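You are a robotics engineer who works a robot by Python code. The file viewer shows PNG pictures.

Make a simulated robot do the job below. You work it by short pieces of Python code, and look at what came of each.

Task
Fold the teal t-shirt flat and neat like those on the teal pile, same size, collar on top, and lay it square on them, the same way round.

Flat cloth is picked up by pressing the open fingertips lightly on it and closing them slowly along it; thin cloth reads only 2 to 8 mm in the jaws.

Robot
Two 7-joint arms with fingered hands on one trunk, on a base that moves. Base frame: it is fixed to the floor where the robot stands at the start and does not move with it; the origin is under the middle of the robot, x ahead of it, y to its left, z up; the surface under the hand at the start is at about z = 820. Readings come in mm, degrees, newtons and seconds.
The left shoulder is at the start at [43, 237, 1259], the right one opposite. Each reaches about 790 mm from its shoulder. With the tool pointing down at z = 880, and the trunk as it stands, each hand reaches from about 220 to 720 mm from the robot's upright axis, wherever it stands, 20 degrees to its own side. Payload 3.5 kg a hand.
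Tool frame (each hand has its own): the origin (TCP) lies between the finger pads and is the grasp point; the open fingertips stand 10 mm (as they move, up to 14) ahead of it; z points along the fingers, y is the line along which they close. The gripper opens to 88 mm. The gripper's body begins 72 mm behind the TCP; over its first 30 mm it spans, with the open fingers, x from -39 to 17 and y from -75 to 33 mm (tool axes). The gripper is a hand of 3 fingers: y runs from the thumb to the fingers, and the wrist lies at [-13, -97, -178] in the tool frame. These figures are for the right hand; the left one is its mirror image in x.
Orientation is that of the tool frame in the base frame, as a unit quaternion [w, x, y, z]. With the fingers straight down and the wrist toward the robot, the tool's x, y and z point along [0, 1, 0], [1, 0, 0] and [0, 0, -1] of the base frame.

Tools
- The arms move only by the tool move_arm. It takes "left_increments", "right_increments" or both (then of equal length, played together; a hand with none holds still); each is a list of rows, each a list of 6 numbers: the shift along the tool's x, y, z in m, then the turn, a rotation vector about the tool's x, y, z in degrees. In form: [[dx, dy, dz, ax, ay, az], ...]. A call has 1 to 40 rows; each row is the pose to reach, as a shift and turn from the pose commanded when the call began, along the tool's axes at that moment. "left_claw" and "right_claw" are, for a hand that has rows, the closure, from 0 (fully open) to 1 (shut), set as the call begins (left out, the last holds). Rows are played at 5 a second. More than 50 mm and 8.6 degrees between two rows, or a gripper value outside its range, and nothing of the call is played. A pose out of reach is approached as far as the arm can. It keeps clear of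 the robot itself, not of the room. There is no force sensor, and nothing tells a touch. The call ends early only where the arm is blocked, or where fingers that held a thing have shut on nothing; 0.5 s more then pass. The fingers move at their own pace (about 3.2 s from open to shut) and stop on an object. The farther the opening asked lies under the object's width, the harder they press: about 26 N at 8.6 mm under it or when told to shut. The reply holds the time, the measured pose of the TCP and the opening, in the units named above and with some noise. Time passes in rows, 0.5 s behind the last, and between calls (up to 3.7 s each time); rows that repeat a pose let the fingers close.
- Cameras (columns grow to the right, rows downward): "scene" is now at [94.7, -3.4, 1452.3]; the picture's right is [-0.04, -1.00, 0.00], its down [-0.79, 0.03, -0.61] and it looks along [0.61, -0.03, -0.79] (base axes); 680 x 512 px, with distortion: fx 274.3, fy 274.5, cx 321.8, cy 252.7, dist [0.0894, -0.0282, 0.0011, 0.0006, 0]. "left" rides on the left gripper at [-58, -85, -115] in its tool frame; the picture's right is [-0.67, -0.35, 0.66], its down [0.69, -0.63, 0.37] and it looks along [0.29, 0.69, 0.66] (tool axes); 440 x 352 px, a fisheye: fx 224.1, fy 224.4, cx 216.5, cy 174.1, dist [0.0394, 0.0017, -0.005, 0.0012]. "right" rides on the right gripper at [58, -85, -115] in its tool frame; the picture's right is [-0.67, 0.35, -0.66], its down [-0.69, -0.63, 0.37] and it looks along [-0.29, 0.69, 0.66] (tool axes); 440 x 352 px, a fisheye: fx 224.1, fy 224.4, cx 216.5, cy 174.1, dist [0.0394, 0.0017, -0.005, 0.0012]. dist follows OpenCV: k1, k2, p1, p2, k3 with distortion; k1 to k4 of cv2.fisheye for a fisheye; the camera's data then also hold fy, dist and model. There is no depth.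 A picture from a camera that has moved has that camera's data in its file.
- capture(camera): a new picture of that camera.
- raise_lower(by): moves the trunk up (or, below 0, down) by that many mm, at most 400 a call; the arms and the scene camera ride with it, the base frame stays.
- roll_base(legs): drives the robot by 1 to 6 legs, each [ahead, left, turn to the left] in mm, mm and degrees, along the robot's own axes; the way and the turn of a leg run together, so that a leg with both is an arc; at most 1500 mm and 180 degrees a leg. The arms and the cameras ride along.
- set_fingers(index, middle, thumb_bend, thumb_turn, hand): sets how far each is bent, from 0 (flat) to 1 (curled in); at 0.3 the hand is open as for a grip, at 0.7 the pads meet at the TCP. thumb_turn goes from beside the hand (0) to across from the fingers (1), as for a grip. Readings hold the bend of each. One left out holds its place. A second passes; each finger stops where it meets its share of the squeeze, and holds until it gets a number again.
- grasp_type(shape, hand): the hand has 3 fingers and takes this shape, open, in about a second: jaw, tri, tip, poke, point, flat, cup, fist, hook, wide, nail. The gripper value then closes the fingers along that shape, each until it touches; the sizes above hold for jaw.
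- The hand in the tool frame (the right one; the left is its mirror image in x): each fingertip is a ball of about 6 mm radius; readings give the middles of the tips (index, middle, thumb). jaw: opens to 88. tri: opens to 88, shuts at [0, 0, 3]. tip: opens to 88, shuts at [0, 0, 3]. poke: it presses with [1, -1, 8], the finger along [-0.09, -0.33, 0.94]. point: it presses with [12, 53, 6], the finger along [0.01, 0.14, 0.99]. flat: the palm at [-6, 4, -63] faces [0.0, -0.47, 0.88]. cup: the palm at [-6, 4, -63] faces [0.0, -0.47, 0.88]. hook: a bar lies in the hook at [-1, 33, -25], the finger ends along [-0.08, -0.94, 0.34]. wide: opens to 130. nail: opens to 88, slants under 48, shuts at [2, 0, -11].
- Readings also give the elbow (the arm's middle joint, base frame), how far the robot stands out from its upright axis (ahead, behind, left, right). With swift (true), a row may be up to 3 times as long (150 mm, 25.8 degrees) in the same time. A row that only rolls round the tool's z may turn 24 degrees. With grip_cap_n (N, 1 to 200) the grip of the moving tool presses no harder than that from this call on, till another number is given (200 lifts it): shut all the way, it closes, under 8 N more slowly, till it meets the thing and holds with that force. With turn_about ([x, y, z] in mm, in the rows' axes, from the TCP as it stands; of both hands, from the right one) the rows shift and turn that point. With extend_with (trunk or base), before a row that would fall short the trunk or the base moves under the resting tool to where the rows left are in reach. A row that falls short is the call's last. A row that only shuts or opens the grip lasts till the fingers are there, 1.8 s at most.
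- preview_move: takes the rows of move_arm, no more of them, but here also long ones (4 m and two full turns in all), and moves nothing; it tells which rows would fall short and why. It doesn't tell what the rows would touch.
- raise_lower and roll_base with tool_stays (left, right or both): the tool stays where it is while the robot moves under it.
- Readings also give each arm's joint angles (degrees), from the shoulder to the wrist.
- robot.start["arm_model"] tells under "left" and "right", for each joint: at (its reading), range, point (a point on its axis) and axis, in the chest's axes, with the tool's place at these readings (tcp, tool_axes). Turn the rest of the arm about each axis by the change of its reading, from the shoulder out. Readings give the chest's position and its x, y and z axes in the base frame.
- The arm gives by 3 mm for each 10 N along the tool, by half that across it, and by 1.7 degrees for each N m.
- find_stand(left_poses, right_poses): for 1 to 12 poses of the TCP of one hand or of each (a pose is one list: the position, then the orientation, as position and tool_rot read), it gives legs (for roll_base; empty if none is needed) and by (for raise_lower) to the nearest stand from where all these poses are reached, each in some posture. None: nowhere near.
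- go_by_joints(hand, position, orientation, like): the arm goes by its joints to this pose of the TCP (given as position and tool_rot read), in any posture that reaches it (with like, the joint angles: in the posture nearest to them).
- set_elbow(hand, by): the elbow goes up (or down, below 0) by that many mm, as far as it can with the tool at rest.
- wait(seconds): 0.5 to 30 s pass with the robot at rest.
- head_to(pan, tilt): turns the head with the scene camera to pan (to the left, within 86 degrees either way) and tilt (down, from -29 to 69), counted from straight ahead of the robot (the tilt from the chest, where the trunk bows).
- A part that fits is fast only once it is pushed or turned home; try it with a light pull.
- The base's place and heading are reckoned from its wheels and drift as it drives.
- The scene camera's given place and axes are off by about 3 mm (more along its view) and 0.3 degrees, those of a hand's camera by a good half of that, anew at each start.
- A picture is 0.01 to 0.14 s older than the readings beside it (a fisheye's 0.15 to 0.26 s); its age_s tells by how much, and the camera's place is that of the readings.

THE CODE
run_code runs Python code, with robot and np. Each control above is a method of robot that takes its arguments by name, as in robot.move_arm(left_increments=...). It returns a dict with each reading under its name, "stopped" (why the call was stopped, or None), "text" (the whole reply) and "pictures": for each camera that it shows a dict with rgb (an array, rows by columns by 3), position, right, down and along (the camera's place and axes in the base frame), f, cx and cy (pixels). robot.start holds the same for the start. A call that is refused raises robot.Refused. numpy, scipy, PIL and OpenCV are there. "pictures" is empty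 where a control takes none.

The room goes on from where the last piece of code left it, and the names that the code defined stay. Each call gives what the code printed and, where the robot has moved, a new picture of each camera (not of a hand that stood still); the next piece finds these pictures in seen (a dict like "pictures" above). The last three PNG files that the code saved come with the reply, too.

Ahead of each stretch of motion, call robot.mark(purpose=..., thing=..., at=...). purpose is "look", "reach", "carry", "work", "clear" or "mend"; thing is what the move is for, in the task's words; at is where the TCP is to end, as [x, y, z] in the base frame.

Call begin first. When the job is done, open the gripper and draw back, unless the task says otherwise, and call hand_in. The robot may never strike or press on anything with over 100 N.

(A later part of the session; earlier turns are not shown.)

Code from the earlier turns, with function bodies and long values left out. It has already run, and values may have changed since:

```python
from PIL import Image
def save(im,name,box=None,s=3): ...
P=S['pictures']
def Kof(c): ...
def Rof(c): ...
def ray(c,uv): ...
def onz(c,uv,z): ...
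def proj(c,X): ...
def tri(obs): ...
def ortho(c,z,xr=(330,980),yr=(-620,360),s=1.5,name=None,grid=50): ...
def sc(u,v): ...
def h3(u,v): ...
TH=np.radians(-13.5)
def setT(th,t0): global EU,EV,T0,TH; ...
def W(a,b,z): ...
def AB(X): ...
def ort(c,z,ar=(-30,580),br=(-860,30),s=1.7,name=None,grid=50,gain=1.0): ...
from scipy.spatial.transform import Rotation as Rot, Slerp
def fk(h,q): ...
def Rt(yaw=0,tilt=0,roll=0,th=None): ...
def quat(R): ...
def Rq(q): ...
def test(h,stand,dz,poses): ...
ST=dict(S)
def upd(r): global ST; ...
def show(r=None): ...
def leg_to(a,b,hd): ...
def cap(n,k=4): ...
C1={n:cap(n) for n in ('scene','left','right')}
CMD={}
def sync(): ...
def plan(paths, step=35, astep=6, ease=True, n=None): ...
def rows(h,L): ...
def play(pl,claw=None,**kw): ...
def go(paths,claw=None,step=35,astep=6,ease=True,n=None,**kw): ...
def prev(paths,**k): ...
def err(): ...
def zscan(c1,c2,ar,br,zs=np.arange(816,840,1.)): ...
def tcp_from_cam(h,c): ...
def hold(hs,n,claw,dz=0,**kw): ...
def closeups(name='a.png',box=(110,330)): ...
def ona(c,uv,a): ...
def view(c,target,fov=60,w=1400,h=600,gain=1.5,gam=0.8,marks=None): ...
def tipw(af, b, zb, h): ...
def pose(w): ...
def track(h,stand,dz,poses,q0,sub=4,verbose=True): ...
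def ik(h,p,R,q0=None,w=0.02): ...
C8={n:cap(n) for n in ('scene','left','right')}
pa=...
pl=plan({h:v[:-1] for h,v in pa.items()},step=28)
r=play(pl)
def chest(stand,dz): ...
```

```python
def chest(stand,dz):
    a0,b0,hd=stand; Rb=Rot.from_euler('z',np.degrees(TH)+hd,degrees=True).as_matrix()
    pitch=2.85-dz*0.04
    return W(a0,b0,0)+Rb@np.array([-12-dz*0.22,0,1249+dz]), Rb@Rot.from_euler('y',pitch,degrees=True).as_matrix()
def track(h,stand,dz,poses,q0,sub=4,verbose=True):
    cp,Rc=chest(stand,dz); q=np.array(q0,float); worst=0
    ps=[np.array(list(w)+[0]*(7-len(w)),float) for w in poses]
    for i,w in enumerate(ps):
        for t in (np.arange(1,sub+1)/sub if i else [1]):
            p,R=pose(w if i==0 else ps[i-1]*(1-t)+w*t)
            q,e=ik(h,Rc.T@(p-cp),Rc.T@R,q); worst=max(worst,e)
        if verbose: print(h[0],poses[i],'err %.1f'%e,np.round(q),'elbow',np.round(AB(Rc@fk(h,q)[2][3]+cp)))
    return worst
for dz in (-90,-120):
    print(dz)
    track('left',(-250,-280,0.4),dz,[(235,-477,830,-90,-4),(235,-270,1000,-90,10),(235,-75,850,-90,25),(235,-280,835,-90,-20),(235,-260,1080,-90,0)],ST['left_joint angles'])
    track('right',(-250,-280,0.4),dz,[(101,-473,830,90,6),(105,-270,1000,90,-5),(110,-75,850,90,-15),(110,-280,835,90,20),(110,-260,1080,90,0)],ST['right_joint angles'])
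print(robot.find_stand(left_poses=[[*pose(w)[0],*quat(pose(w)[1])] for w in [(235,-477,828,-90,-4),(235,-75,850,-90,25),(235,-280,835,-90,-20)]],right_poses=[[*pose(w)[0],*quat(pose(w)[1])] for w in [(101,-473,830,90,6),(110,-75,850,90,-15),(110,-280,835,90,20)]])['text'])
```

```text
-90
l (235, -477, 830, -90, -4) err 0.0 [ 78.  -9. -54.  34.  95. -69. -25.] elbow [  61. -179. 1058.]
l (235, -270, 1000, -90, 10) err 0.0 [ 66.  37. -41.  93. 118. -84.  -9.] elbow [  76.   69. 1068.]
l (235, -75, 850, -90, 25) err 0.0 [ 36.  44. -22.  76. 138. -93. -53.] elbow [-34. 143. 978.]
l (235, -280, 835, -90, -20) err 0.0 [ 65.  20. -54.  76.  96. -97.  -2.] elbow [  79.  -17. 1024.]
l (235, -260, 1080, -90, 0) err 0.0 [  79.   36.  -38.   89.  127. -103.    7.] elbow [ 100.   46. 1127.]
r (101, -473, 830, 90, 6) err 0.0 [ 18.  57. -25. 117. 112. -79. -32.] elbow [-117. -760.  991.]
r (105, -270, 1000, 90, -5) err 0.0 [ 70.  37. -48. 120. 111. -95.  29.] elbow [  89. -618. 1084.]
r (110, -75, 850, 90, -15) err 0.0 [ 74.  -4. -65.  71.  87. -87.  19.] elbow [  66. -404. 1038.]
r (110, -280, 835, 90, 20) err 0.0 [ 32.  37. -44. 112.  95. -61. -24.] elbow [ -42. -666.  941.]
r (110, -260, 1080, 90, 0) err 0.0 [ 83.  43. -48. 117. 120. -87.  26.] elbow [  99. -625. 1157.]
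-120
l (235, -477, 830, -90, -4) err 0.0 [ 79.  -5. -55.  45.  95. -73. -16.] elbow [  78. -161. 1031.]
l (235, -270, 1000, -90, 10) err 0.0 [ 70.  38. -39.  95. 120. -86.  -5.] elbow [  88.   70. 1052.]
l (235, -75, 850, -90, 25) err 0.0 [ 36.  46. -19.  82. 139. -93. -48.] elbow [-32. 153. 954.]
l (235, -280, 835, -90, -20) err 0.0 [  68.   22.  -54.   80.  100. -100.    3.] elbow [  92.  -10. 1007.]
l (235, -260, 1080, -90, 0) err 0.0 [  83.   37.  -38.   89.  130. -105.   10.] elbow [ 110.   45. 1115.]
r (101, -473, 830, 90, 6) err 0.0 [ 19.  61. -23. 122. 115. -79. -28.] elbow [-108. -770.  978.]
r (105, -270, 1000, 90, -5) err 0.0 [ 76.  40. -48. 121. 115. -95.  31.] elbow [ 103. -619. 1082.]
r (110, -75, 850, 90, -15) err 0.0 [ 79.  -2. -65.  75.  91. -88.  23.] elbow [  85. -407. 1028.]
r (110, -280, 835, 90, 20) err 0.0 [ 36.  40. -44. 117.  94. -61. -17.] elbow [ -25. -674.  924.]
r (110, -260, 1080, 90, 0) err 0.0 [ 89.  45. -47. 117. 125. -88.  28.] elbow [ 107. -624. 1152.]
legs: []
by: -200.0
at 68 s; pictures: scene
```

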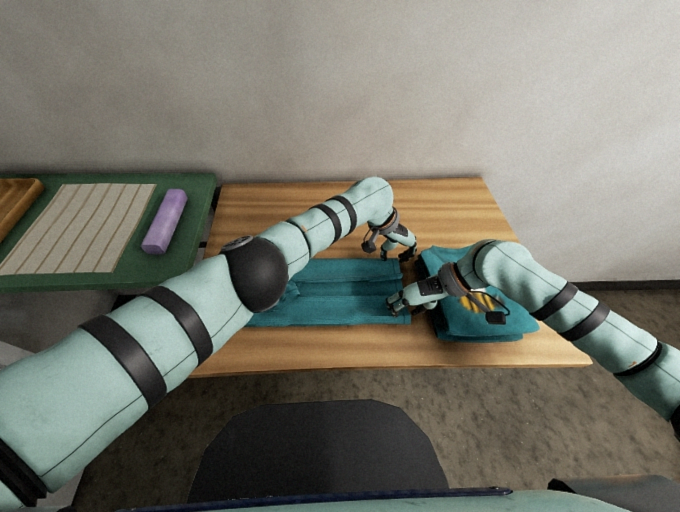

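```python
robot.mark(purpose='reach',thing='teal t-shirt',at=W(235,-477,831).tolist())
r=robot.raise_lower(by=-70,tool_stays='both'); show(r); print(ST['chest axes'],ST['stands out'],ST['left_elbow'],ST['right_elbow']); sync()
pa={'left':[(235,-477,845,-90,-4),(235,-477,830.5,-90,-4)],'right':[(101,-473,842,90,6),(101,-473,830.5,90,6)]}
prev(pa,step=9)
C9={n:cap(n) for n in ('left',)}
Image.fromarray(ort(C9['left'],828,(50,300),(-540,-360),4,gain=1.5)).save('b.png')
```

```text
stopped None t 70.1 base [182.7, 44.4, -13.1] chest [202.2, 37.9, 1137.5]
left [ 235.4 -473.   858.1] open 29.6 bend [0.57, 0.57, 0.56, 1.0] q [80.4, -0.7, -55.3, 53.6, 95.2, -76.0, -8.9] tips [[-4.7, 20.7, 2.8], [8.5, 20.2, 3.1], [-0.3, -21.7, 2.5]]
right [ 102.2 -473.2  847.8] open 29.4 bend [0.57, 0.57, 0.56, 1.0] q [19.8, 61.9, -20.6, 124.3, 115.4, -80.0, -25.0] tips [[4.9, 19.4, 4.0], [-8.8, 20.0, 3.6], [-0.1, -21.2, 1.8]]
[[0.9621, -0.2244, -0.1547], [0.2274, 0.9738, 0.0017], [0.1503, -0.0369, 0.988]] [550.0, 260.0, 310.0, 570.0] [548.0, 97.0, 1041.0] [210.0, -469.0, 989.1]
every row is in reach
left fingertips at the last pose, as now bent (base frame): [[599.0, -278.0, 825.0], [613.0, -281.0, 825.0], [614.0, -239.0, 829.0]]
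right fingertips at the last pose, as now bent (base frame): [[480.0, -204.0, 829.0], [493.0, -208.0, 829.0], [475.0, -245.0, 826.0]]
at 70 s; pictures: scene, b.png
```

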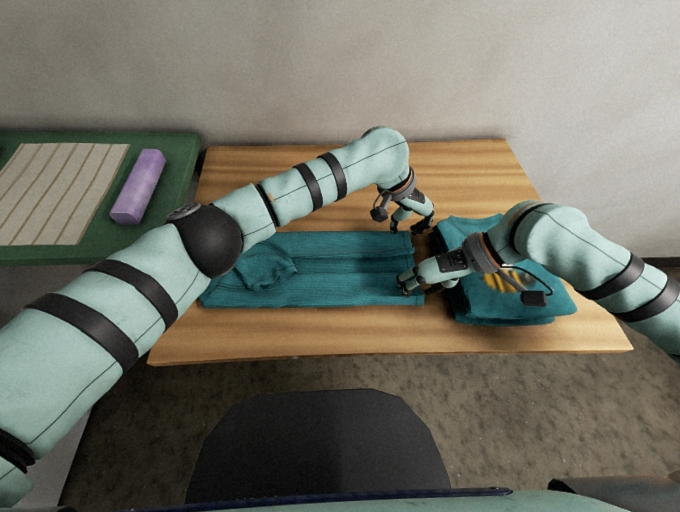

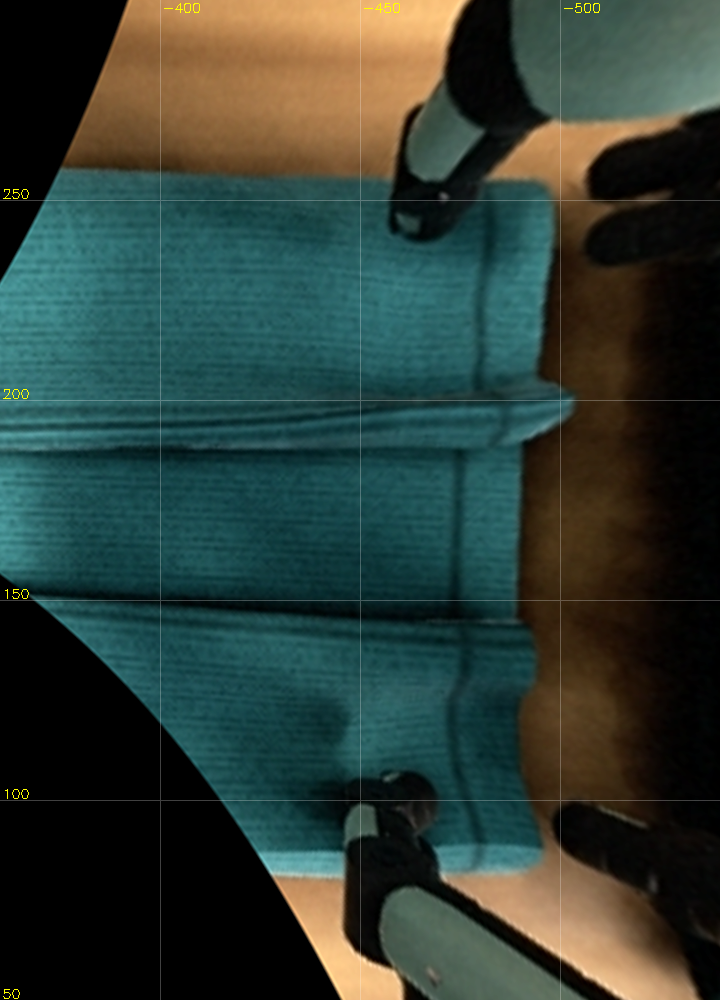

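```python
pa={'left':[(235,-479,845,-90,-4),(235,-479,830.5,-90,-4)],'right':[(101,-474,842,90,6),(101,-474,830.5,90,6)]}
r=go(pa,step=9); show(); err()
```

```text
stopped None t 71.5 base [182.7, 44.3, -13.1] chest [201.5, 38.3, 1137.1]
left [ 234.5 -478.7  831.3] open 29.8 bend [0.58, 0.58, 0.56, 1.0] q [82.4, -2.1, -62.7, 47.5, 100.5, -68.6, -14.3] tips [[-4.7, 20.7, 2.8], [8.5, 20.2, 3.1], [-0.3, -21.7, 2.5]]
right [ 100.7 -473.9  832.6] open 29.6 bend [0.57, 0.57, 0.56, 1.0] q [18.6, 60.4, -21.3, 122.8, 114.2, -79.8, -27.5] tips [[4.9, 19.4, 4.0], [-8.8, 20.0, 3.6], [-0.1, -21.2, 1.8]]
left meas-cmd (a,b,z) [-0.5  0.3  0.8] ang [ 0.1 -0.3 -0. ]
right meas-cmd (a,b,z) [-0.3  0.1  2.1] ang [-0.   0.  -0.2]
at 72 s; pictures: scene, right, left
```

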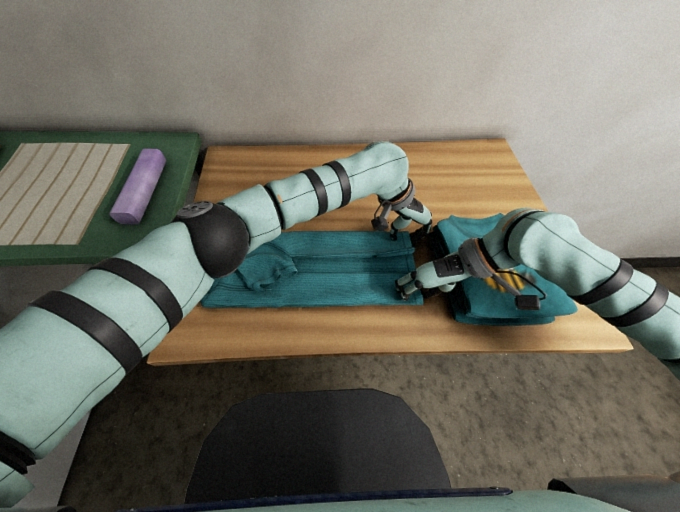

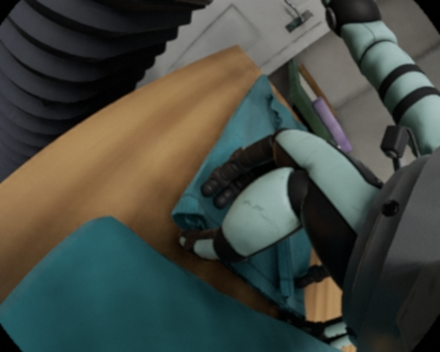

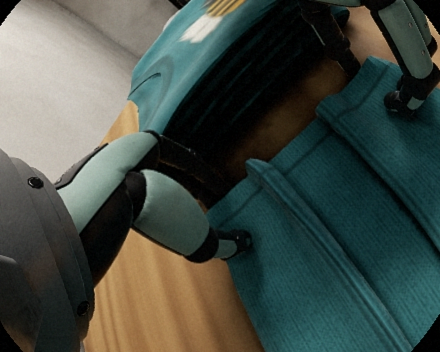

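```python
robot.mark(purpose='work',thing='teal t-shirt',at=W(235,-465,885).tolist())
pl={'left':[(CMD['left'][0]+[0,0,-1.7],CMD['left'][1])]*9,'right':[(CMD['right'][0]+[0,0,-0.8],CMD['right'][1])]*9}
r=play(pl,1.0); show(); err()
pa={'left':[(235,-478,845,-90,-3),(235,-465,890,-90,0)],'right':[(101,-473,845,90,5),(101,-460,890,90,3)]}
r=go(pa,step=14); show(); err()
c=closeups(); ort(cap('scene'),830,(-30,460),(-600,30),2.2,name='b.png',gain=1.3);
```

```text
stopped None t 73.8 base [182.7, 44.3, -13.1] chest [201.4, 39.4, 1136.1]
left [ 234.5 -478.   831.1] open 0.0 bend [0.71, 0.72, 0.63, 1.0] q [83.5, -1.7, -64.8, 47.3, 102.4, -67.5, -14.5] tips [[-4.8, -1.3, 2.7], [10.4, -0.3, 1.2], [0.1, -13.3, 2.1]]
right [ 101.1 -473.3  832.8] open 0.0 bend [0.69, 0.68, 0.7, 1.0] q [18.6, 60.5, -21.1, 122.6, 114.6, -79.7, -27.8] tips [[5.5, 5.6, 2.9], [-10.4, 7.8, 3.6], [-1.6, -4.9, 2.5]]
left meas-cmd (a,b,z) [-0.5  1.   2.3] ang [ 0.2 -0.3 -0. ]
right meas-cmd (a,b,z) [0.1 0.7 3.1] ang [-0.2  0.1 -0.2]
stopped None t 75.6 base [182.7, 44.4, -13.1] chest [203.2, 38.0, 1136.1]
left [ 234.7 -464.4  889.6] open 0.0 bend [0.71, 0.72, 0.66, 1.0] q [84.6, 7.2, -62.1, 62.4, 103.5, -69.8, -6.8] tips [[-4.8, -1.3, 2.7], [9.1, -1.7, 3.6], [1.4, -11.5, 1.6]]
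right [ 101.1 -460.3  889.3] open 0.0 bend [0.7, 0.69, 0.7, 1.0] q [28.0, 65.9, -22.6, 129.1, 117.9, -81.6, -14.8] tips [[5.0, 5.9, 2.8], [-7.9, 8.5, 3.0], [-1.6, -4.9, 2.5]]
left meas-cmd (a,b,z) [-0.3  0.6 -0.4] ang [ 0.2 -0.1  0.1]
right meas-cmd (a,b,z) [ 0.1 -0.3 -0.7] ang [-0.2  0.2 -0.1]
at 76 s; pictures: scene, right, left, a.png, b.png
```

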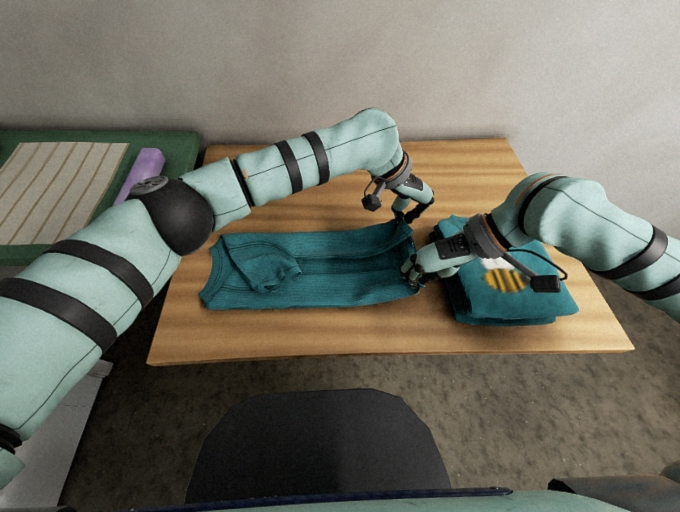

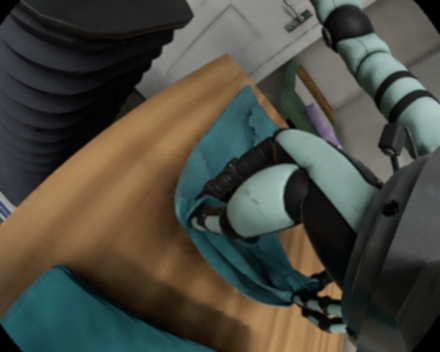

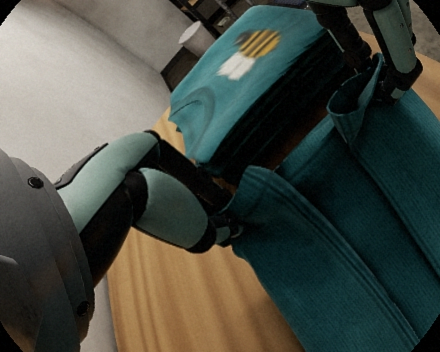

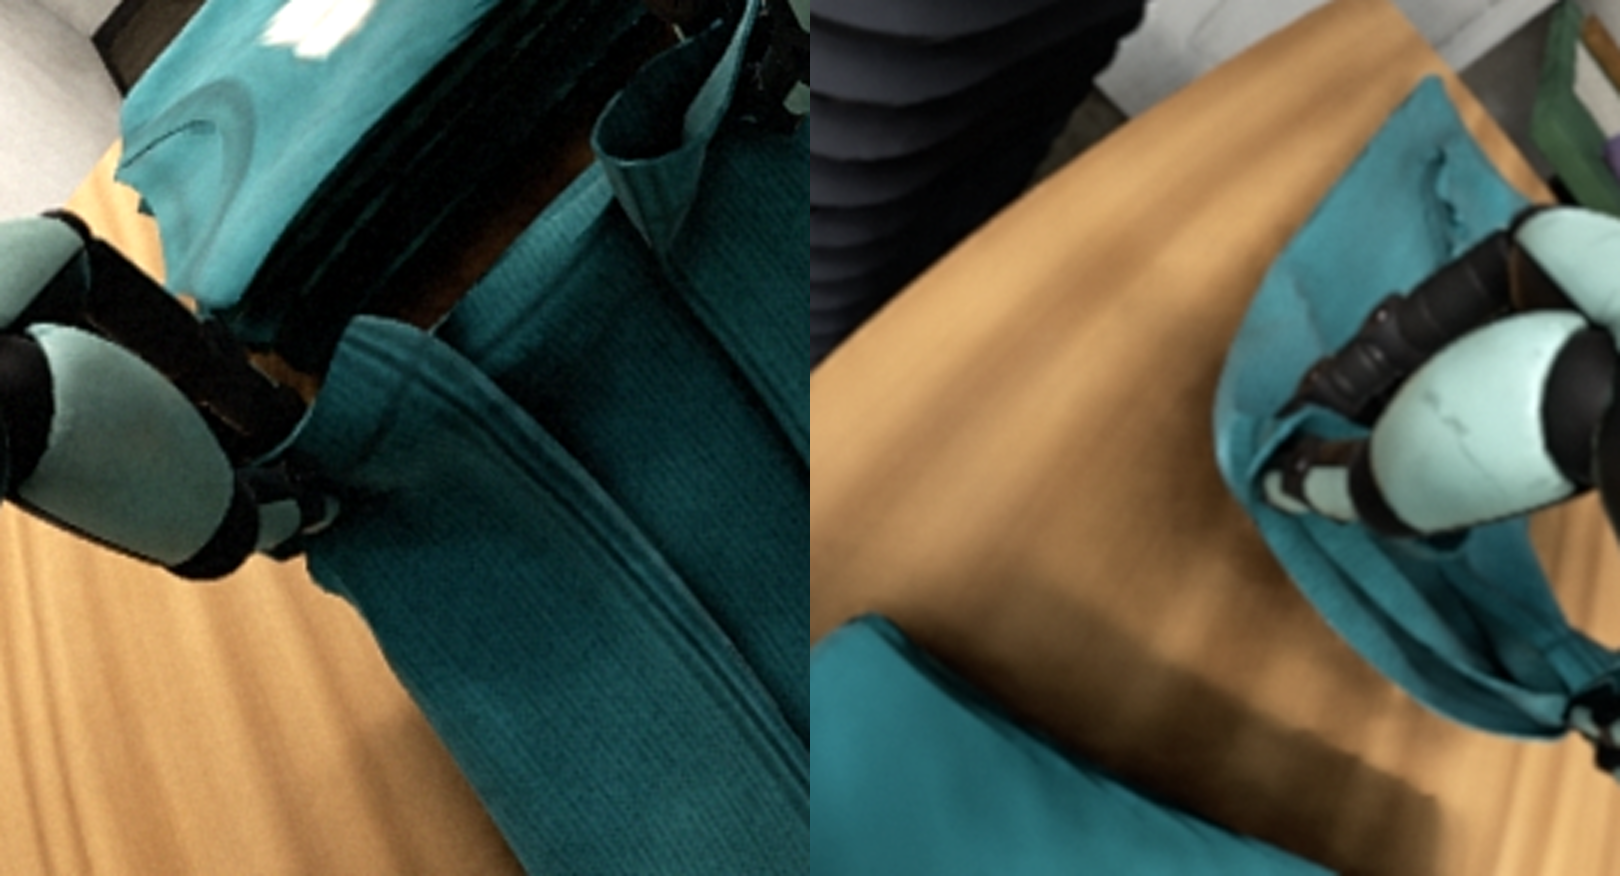

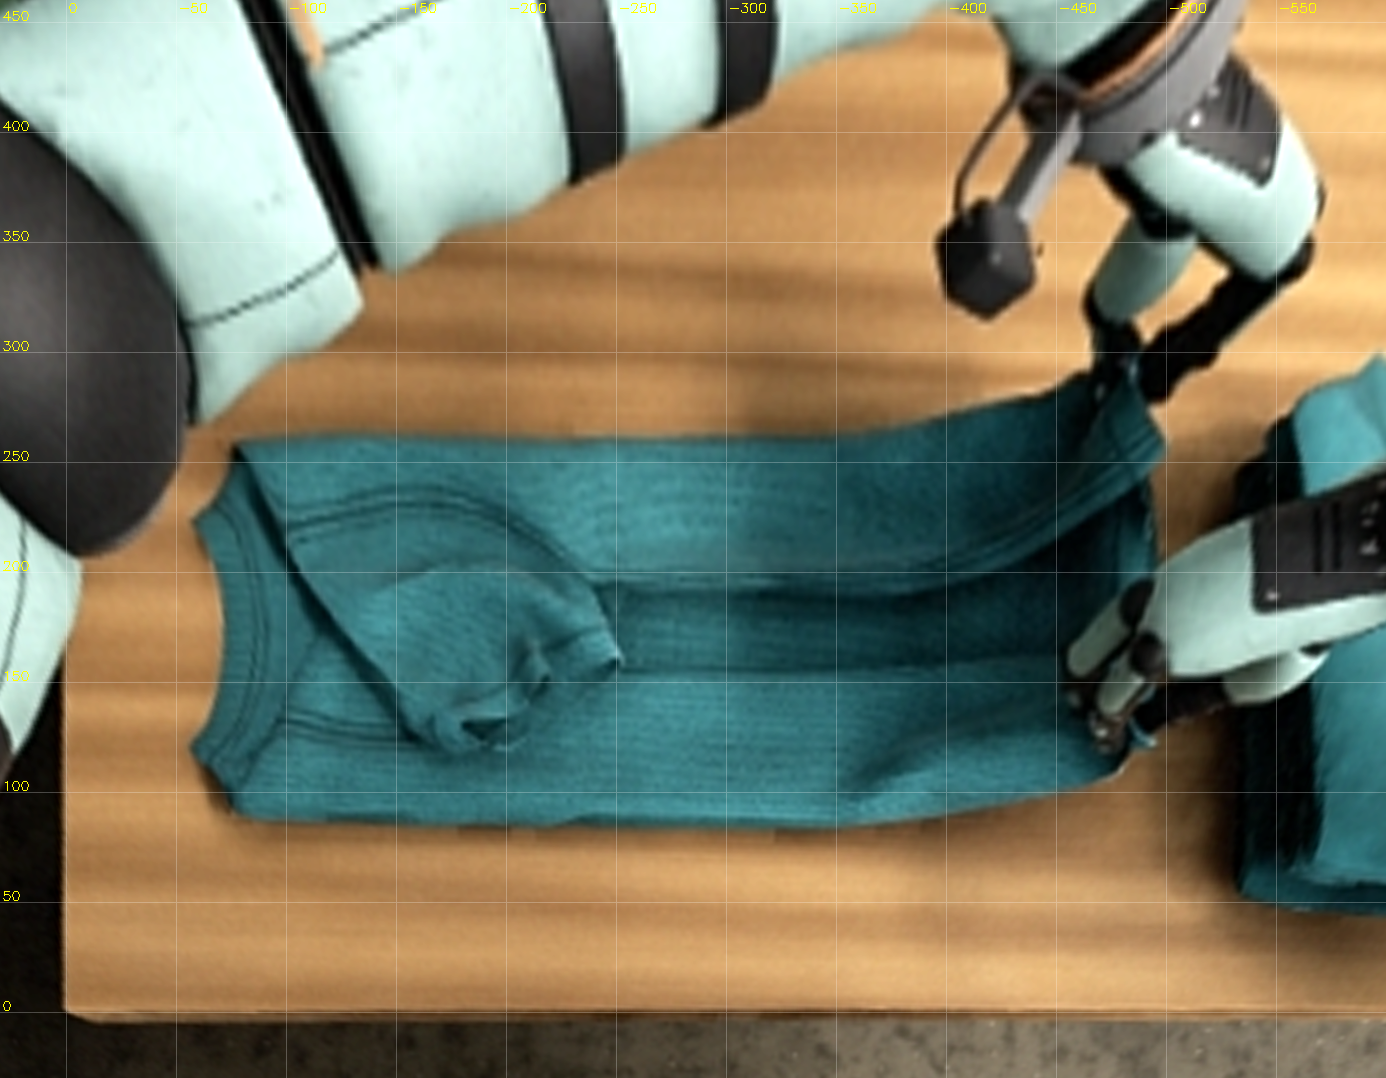

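```python
L=[];Rr=[]
for th in (45,70,95,120,148):
    t=np.radians(th); f=th/180
    b=-278-196*np.cos(t); z=832+165*np.sin(t)+14*f
    L.append((235+4*f,b-2*(1-f),z,-90,28*f)); Rr.append((101+3*f,b+2*(1-f),z,90,3-22*f))
pa={'left':L,'right':Rr}; print(np.round(L))
def ok(paths,**k):
    pl=plan(paths,**k); t=robot.preview_move(**{h+'_increments':rows(h,L) for h,L in pl.items()})['text']
    print(t.split('\n')[0]); return t.startswith('every row')
full={'left':L+[(239,-78,856,-90,30)],'right':Rr+[(104,-78,856,90,-20)]}
if ok(full,step=25):
    robot.mark(purpose='work',thing='teal t-shirt',at=W(239,-78,856).tolist())
    r=go(pa,step=25); show(); err()
    c=closeups(); ort(cap('scene'),835,(-30,460),(-600,30),2.2,name='b.png',gain=1.3);
```

```text
[[ 236. -418.  952.  -90.    7.]
 [ 237. -346.  992.  -90.   11.]
 [ 237. -262. 1004.  -90.   15.]
 [ 238. -181.  984.  -90.   19.]
 [ 238. -112.  931.  -90.   23.]]
every row is in reach
stopped None t 80.4 base [182.7, 44.4, -13.1] chest [203.8, 41.4, 1137.3]
left [ 236.5 -110.9  930.3] open 0.0 bend [0.71, 0.72, 0.66, 1.0] q [46.4, 57.3, -30.0, 94.5, 141.2, -80.0, -40.0] tips [[-4.8, -1.3, 2.7], [9.1, -1.7, 3.6], [0.7, -9.7, 2.0]]
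right [ 102.8 -111.3  931.1] open 0.0 bend [0.7, 0.69, 0.7, 1.0] q [88.2, 8.9, -64.1, 91.3, 102.4, -93.5, 34.8] tips [[5.0, 5.9, 2.8], [-7.8, 7.0, 3.0], [-1.6, -4.9, 2.5]]
left meas-cmd (a,b,z) [-1.8  1.3 -0.6] ang [ 0.1 -0.1 -0.4]
right meas-cmd (a,b,z) [-0.6  0.2  0.2] ang [-0.3 -0.  -0.1]
at 80 s; pictures: scene, right, left, a.png, b.png
```

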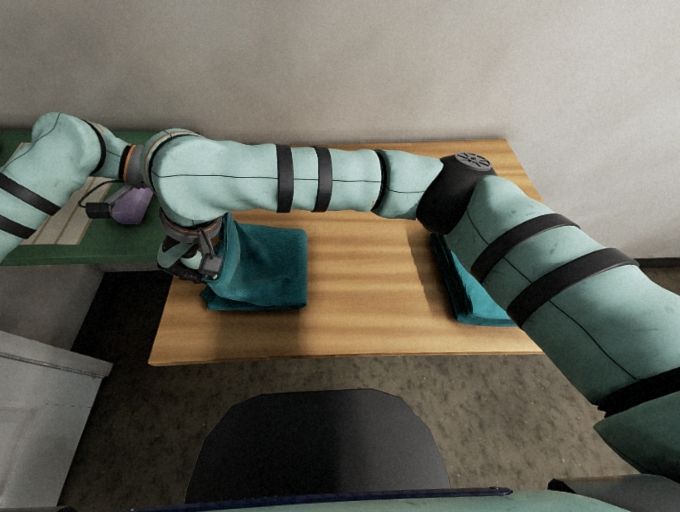

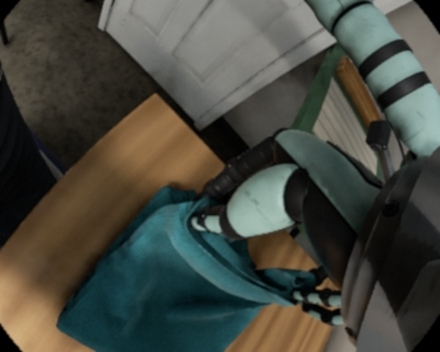

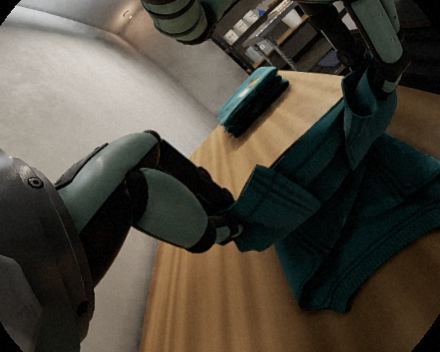

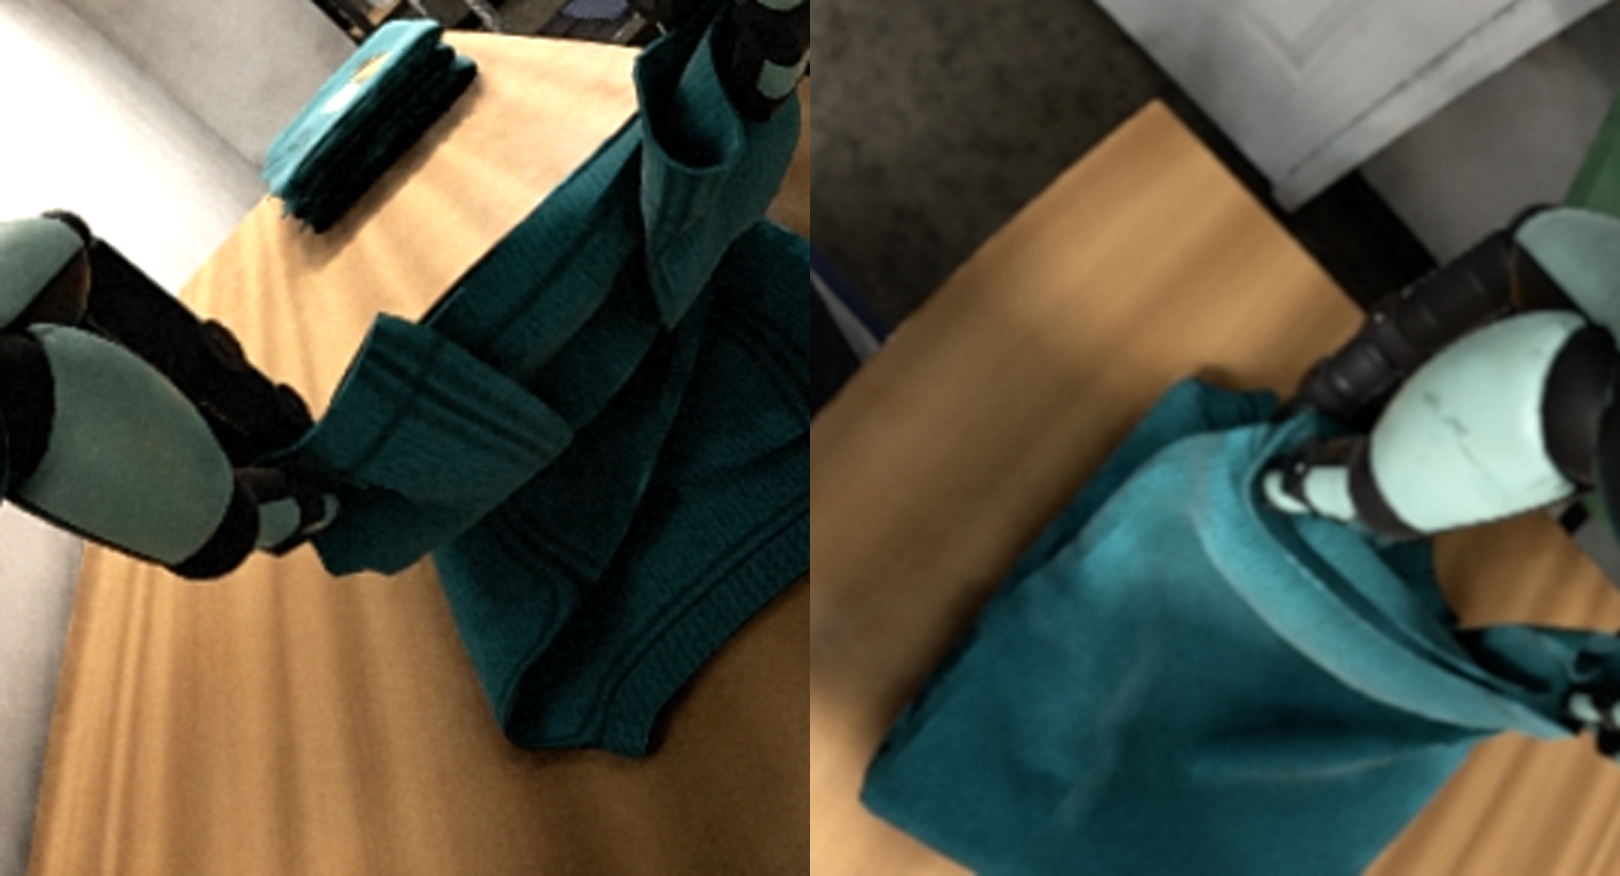

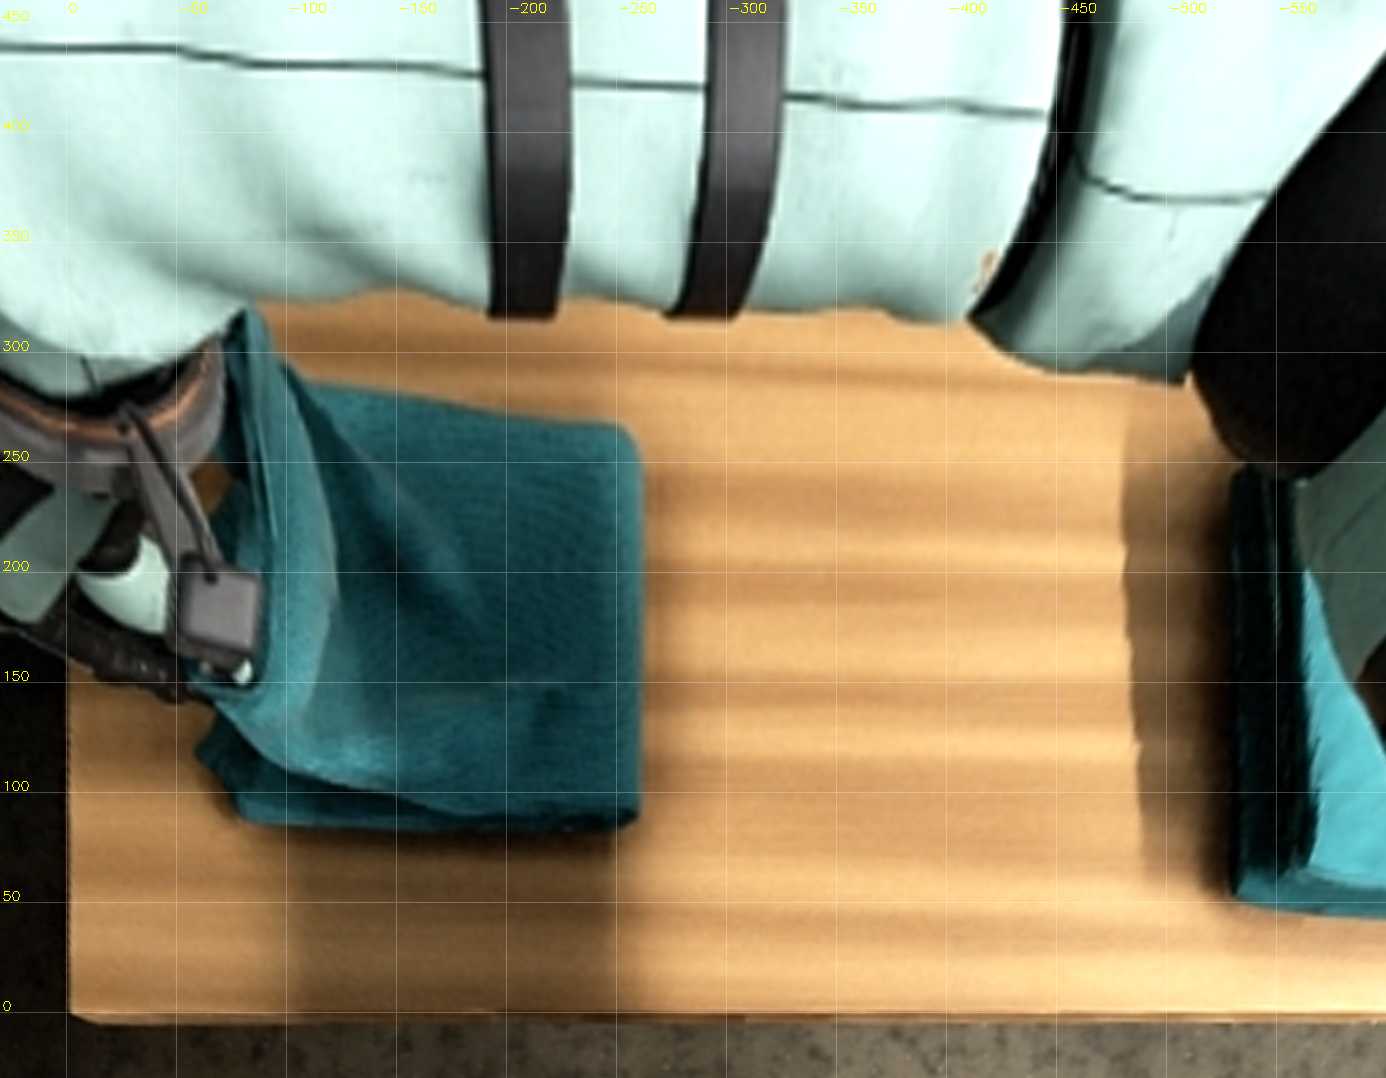

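```python
C10={n:cap(n,6) for n in ('scene','left','right')}
print(AB(C10['left']['position']),AB(C10['right']['position']),AB(C10['scene']['position']))
mk=[(a,b,z) for a in (84,) for b in (-60,-160,-260) for z in (822,842,862)]
Image.fromarray(view(C10['right'],(130,-170,850),100,1300,900,marks=mk)).save('a.png')
Image.fromarray(view(C10['left'],(170,-130,860),90,1300,900,gain=2.5)).save('b.png')
save(np.clip(C10['scene']['rgb']*1.5,0,255).astype(np.uint8),'c.png',(170,200,330,330),8)
```

```text
[ 177.99268199   11.67412337 1004.        ] [  44.17809918 -164.73856729 1063.9       ] [-100.94796453 -279.8994792  1327.8       ]
at 80 s; pictures: a.png, b.png, c.png
```

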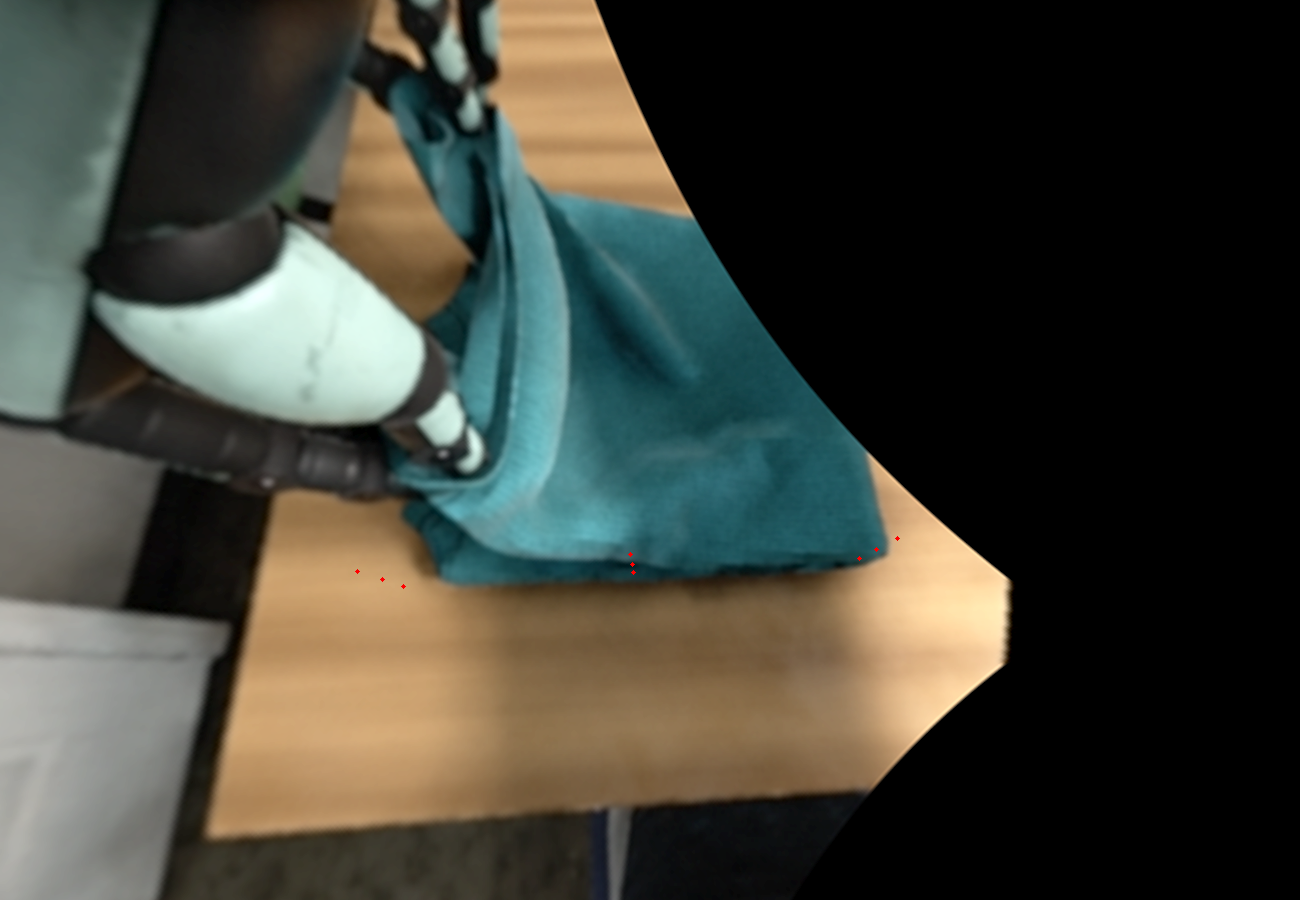

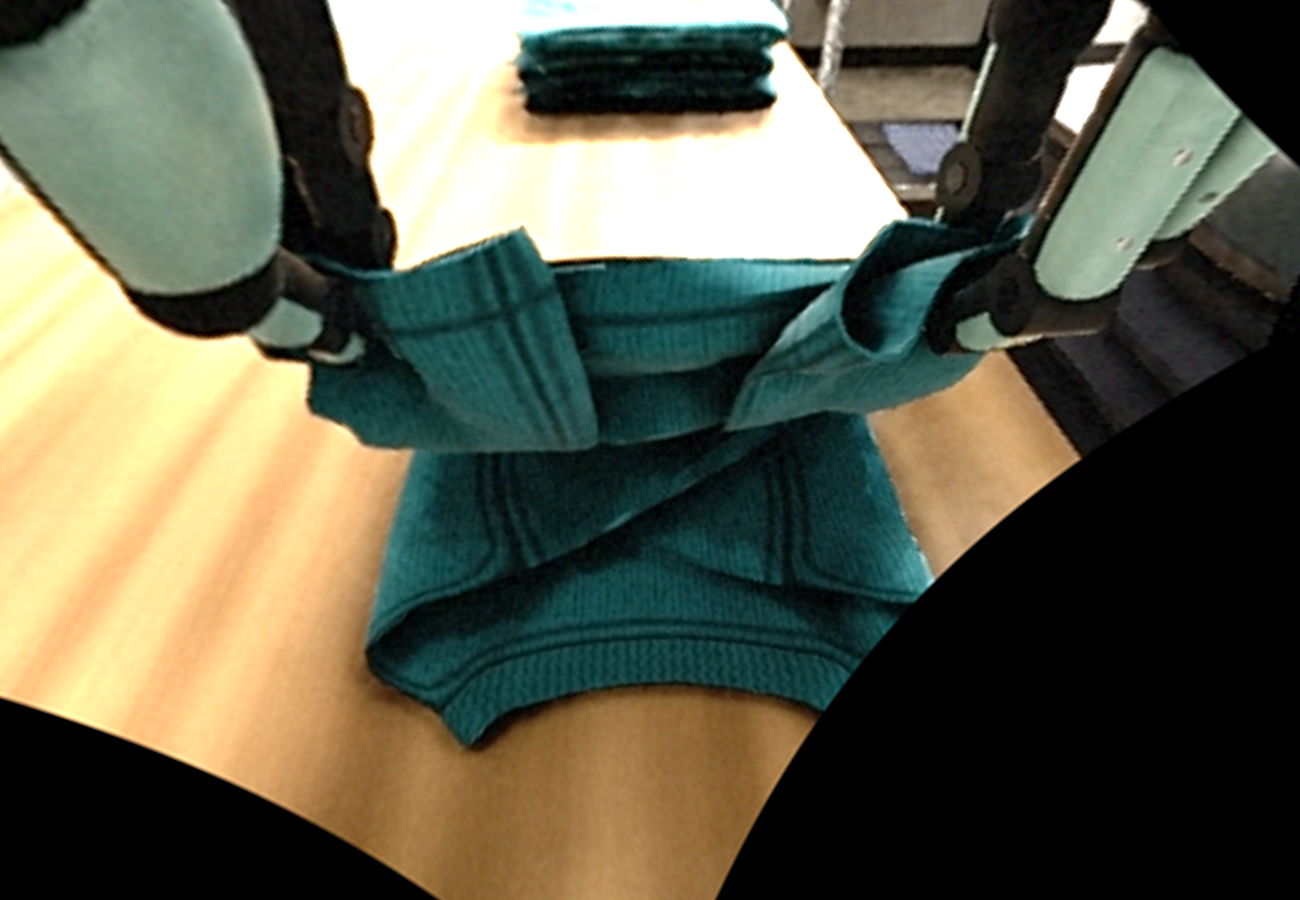

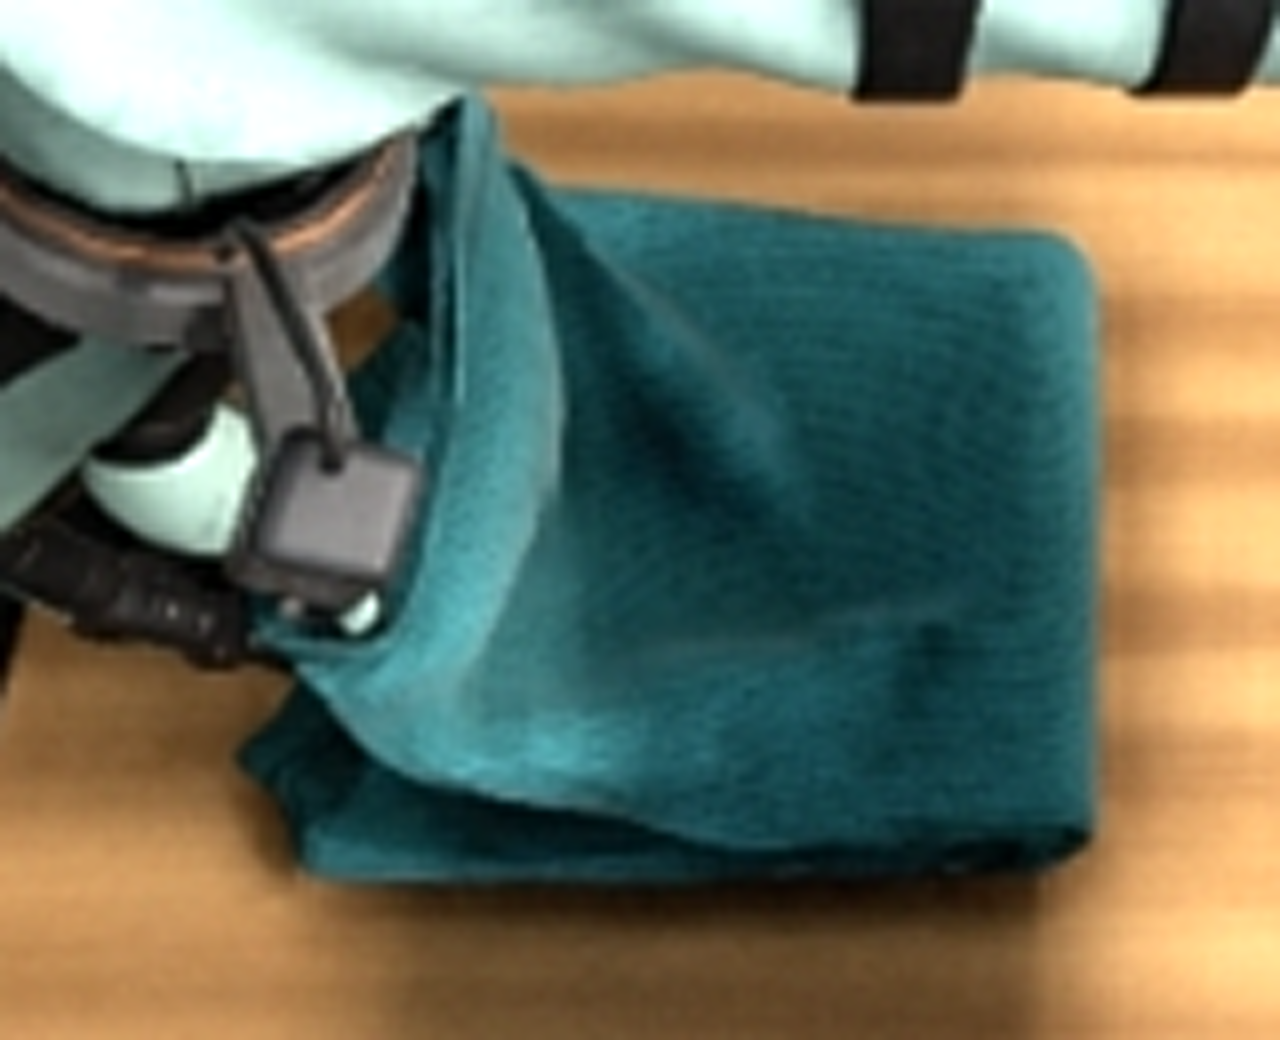

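```python
save(P['scene']['rgb'],'a.png',(190,140,290,240),8);save(C1['scene']['rgb'],'b.png',(140,180,240,320),8)
X,e=tri([(P['scene'],sc(150,318)),(P['left'],h3(686,612))]);print(AB(X),e)
X,e=tri([(P['scene'],sc(297,44)),(P['left'],h3(611,332))]);print(AB(X),e)
X,e=tri([(P['scene'],sc(297,44)),(C1['scene'],(222,192.5))]);print(AB(X),e)
X,e=tri([(P['scene'],sc(90,228)),(P['left'],h3(588,570))]);print('purple',AB(X),e)
```

```text
[172.35491157  -9.18455666 888.49002211] [5.4, 5.4]
[632.10072825  37.02465667 817.43758594] [2.4, 2.4]
[535.94544231   2.77301709 881.107254  ] [1.9, 1.9]
purple [296.63350152 105.79364564 847.86560558] [1.3, 1.3]
at 80 s; pictures: a.png, b.png
```

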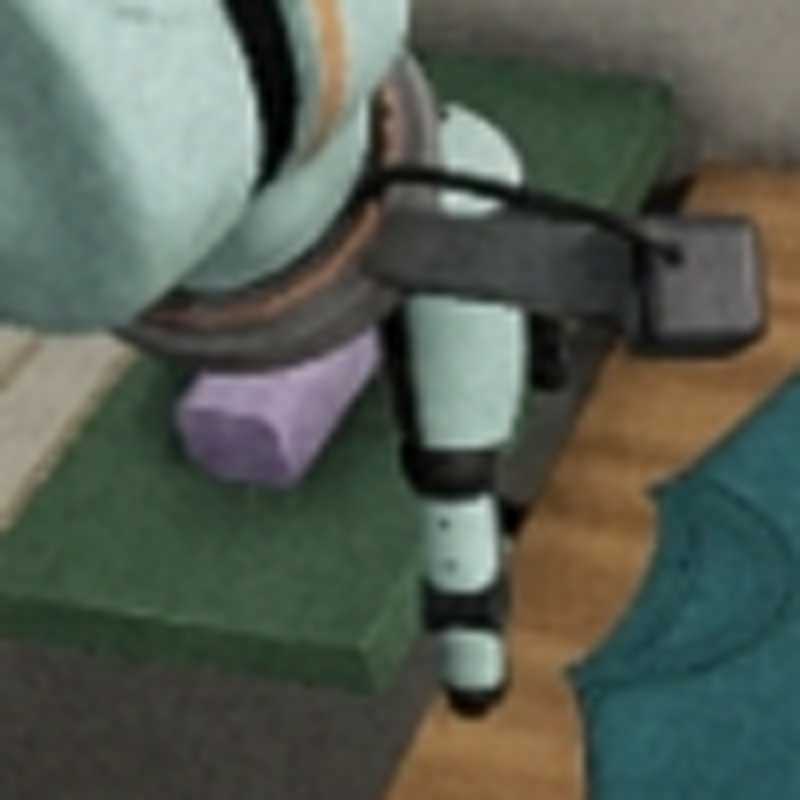

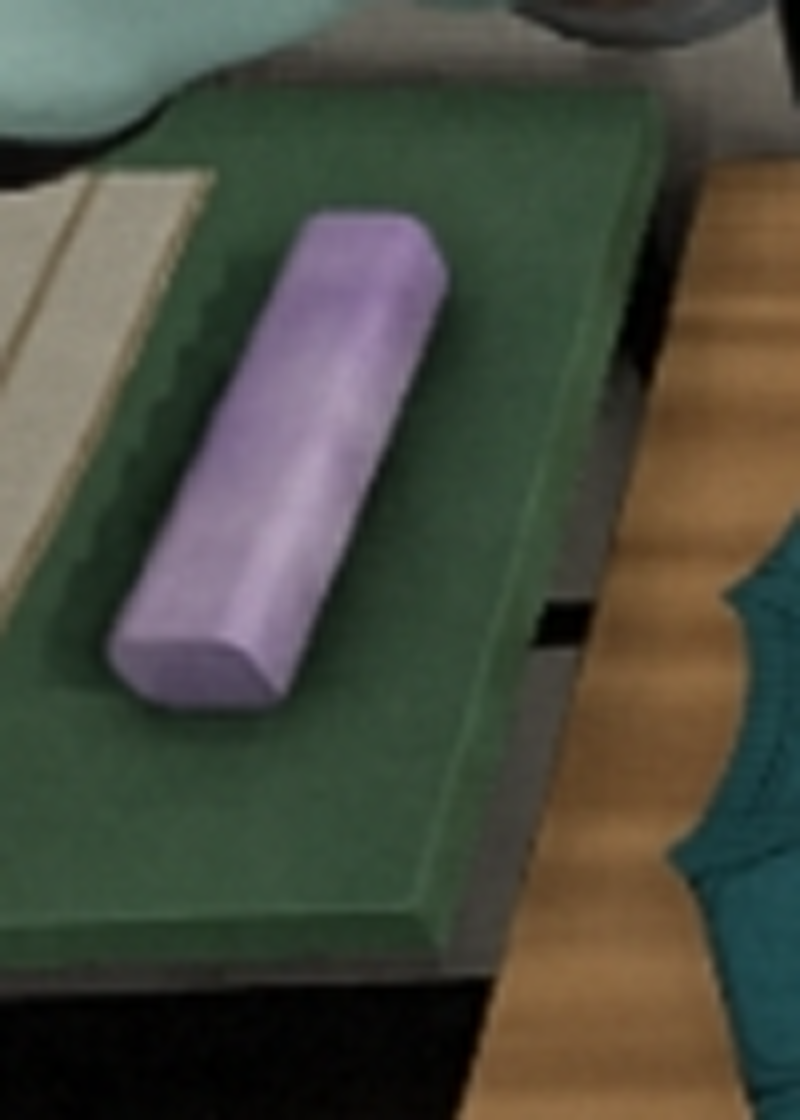

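```python
pa={'left':[(239,-88,895,-90,24),(239,-76,868,-90,24),(239,-73,851,-90,24)],'right':[(103,-88,895,90,-18),(103,-76,867,90,-20),(103,-73,849,90,-22)]}
if ok(pa,step=14):
    r=go(pa,step=14); show(); err()
    C11={n:cap(n,4) for n in ('scene','left','right')}
    ort(C11['scene'],845,(30,330),(-320,20),3.5,name='a.png',gain=1.5)
    Image.fromarray(np.hstack([view(C11['left'],(170,-100,850),100,800,700,gain=2.5),view(C11['right'],(150,-120,850),110,800,700)])).save('b.png')
```

```text
every row is in reach
stopped None t 82.7 base [182.7, 44.4, -13.1] chest [203.6, 41.8, 1136.7]
left [236.5 -72.2 850.4] open 0.0 bend [0.71, 0.72, 0.66, 1.0] q [38.8, 53.4, -28.5, 84.2, 142.8, -84.2, -53.1] tips [[-4.8, -1.3, 2.7], [9.1, -1.7, 3.6], [0.7, -9.7, 2.0]]
right [101.9 -72.8 849.3] open 0.0 bend [0.7, 0.69, 0.7, 1.0] q [89.5, -3.4, -74.5, 71.2, 99.8, -86.1, 26.7] tips [[5.0, 5.9, 2.8], [-7.8, 7.0, 3.0], [-1.6, -4.9, 2.5]]
left meas-cmd (a,b,z) [-2.5  0.8 -0.6] ang [-0.1 -0.2 -0.4]
right meas-cmd (a,b,z) [-1.1  0.2  0.3] ang [-0.1  0.2 -0.2]
at 83 s; pictures: scene, right, left, a.png, b.png
```

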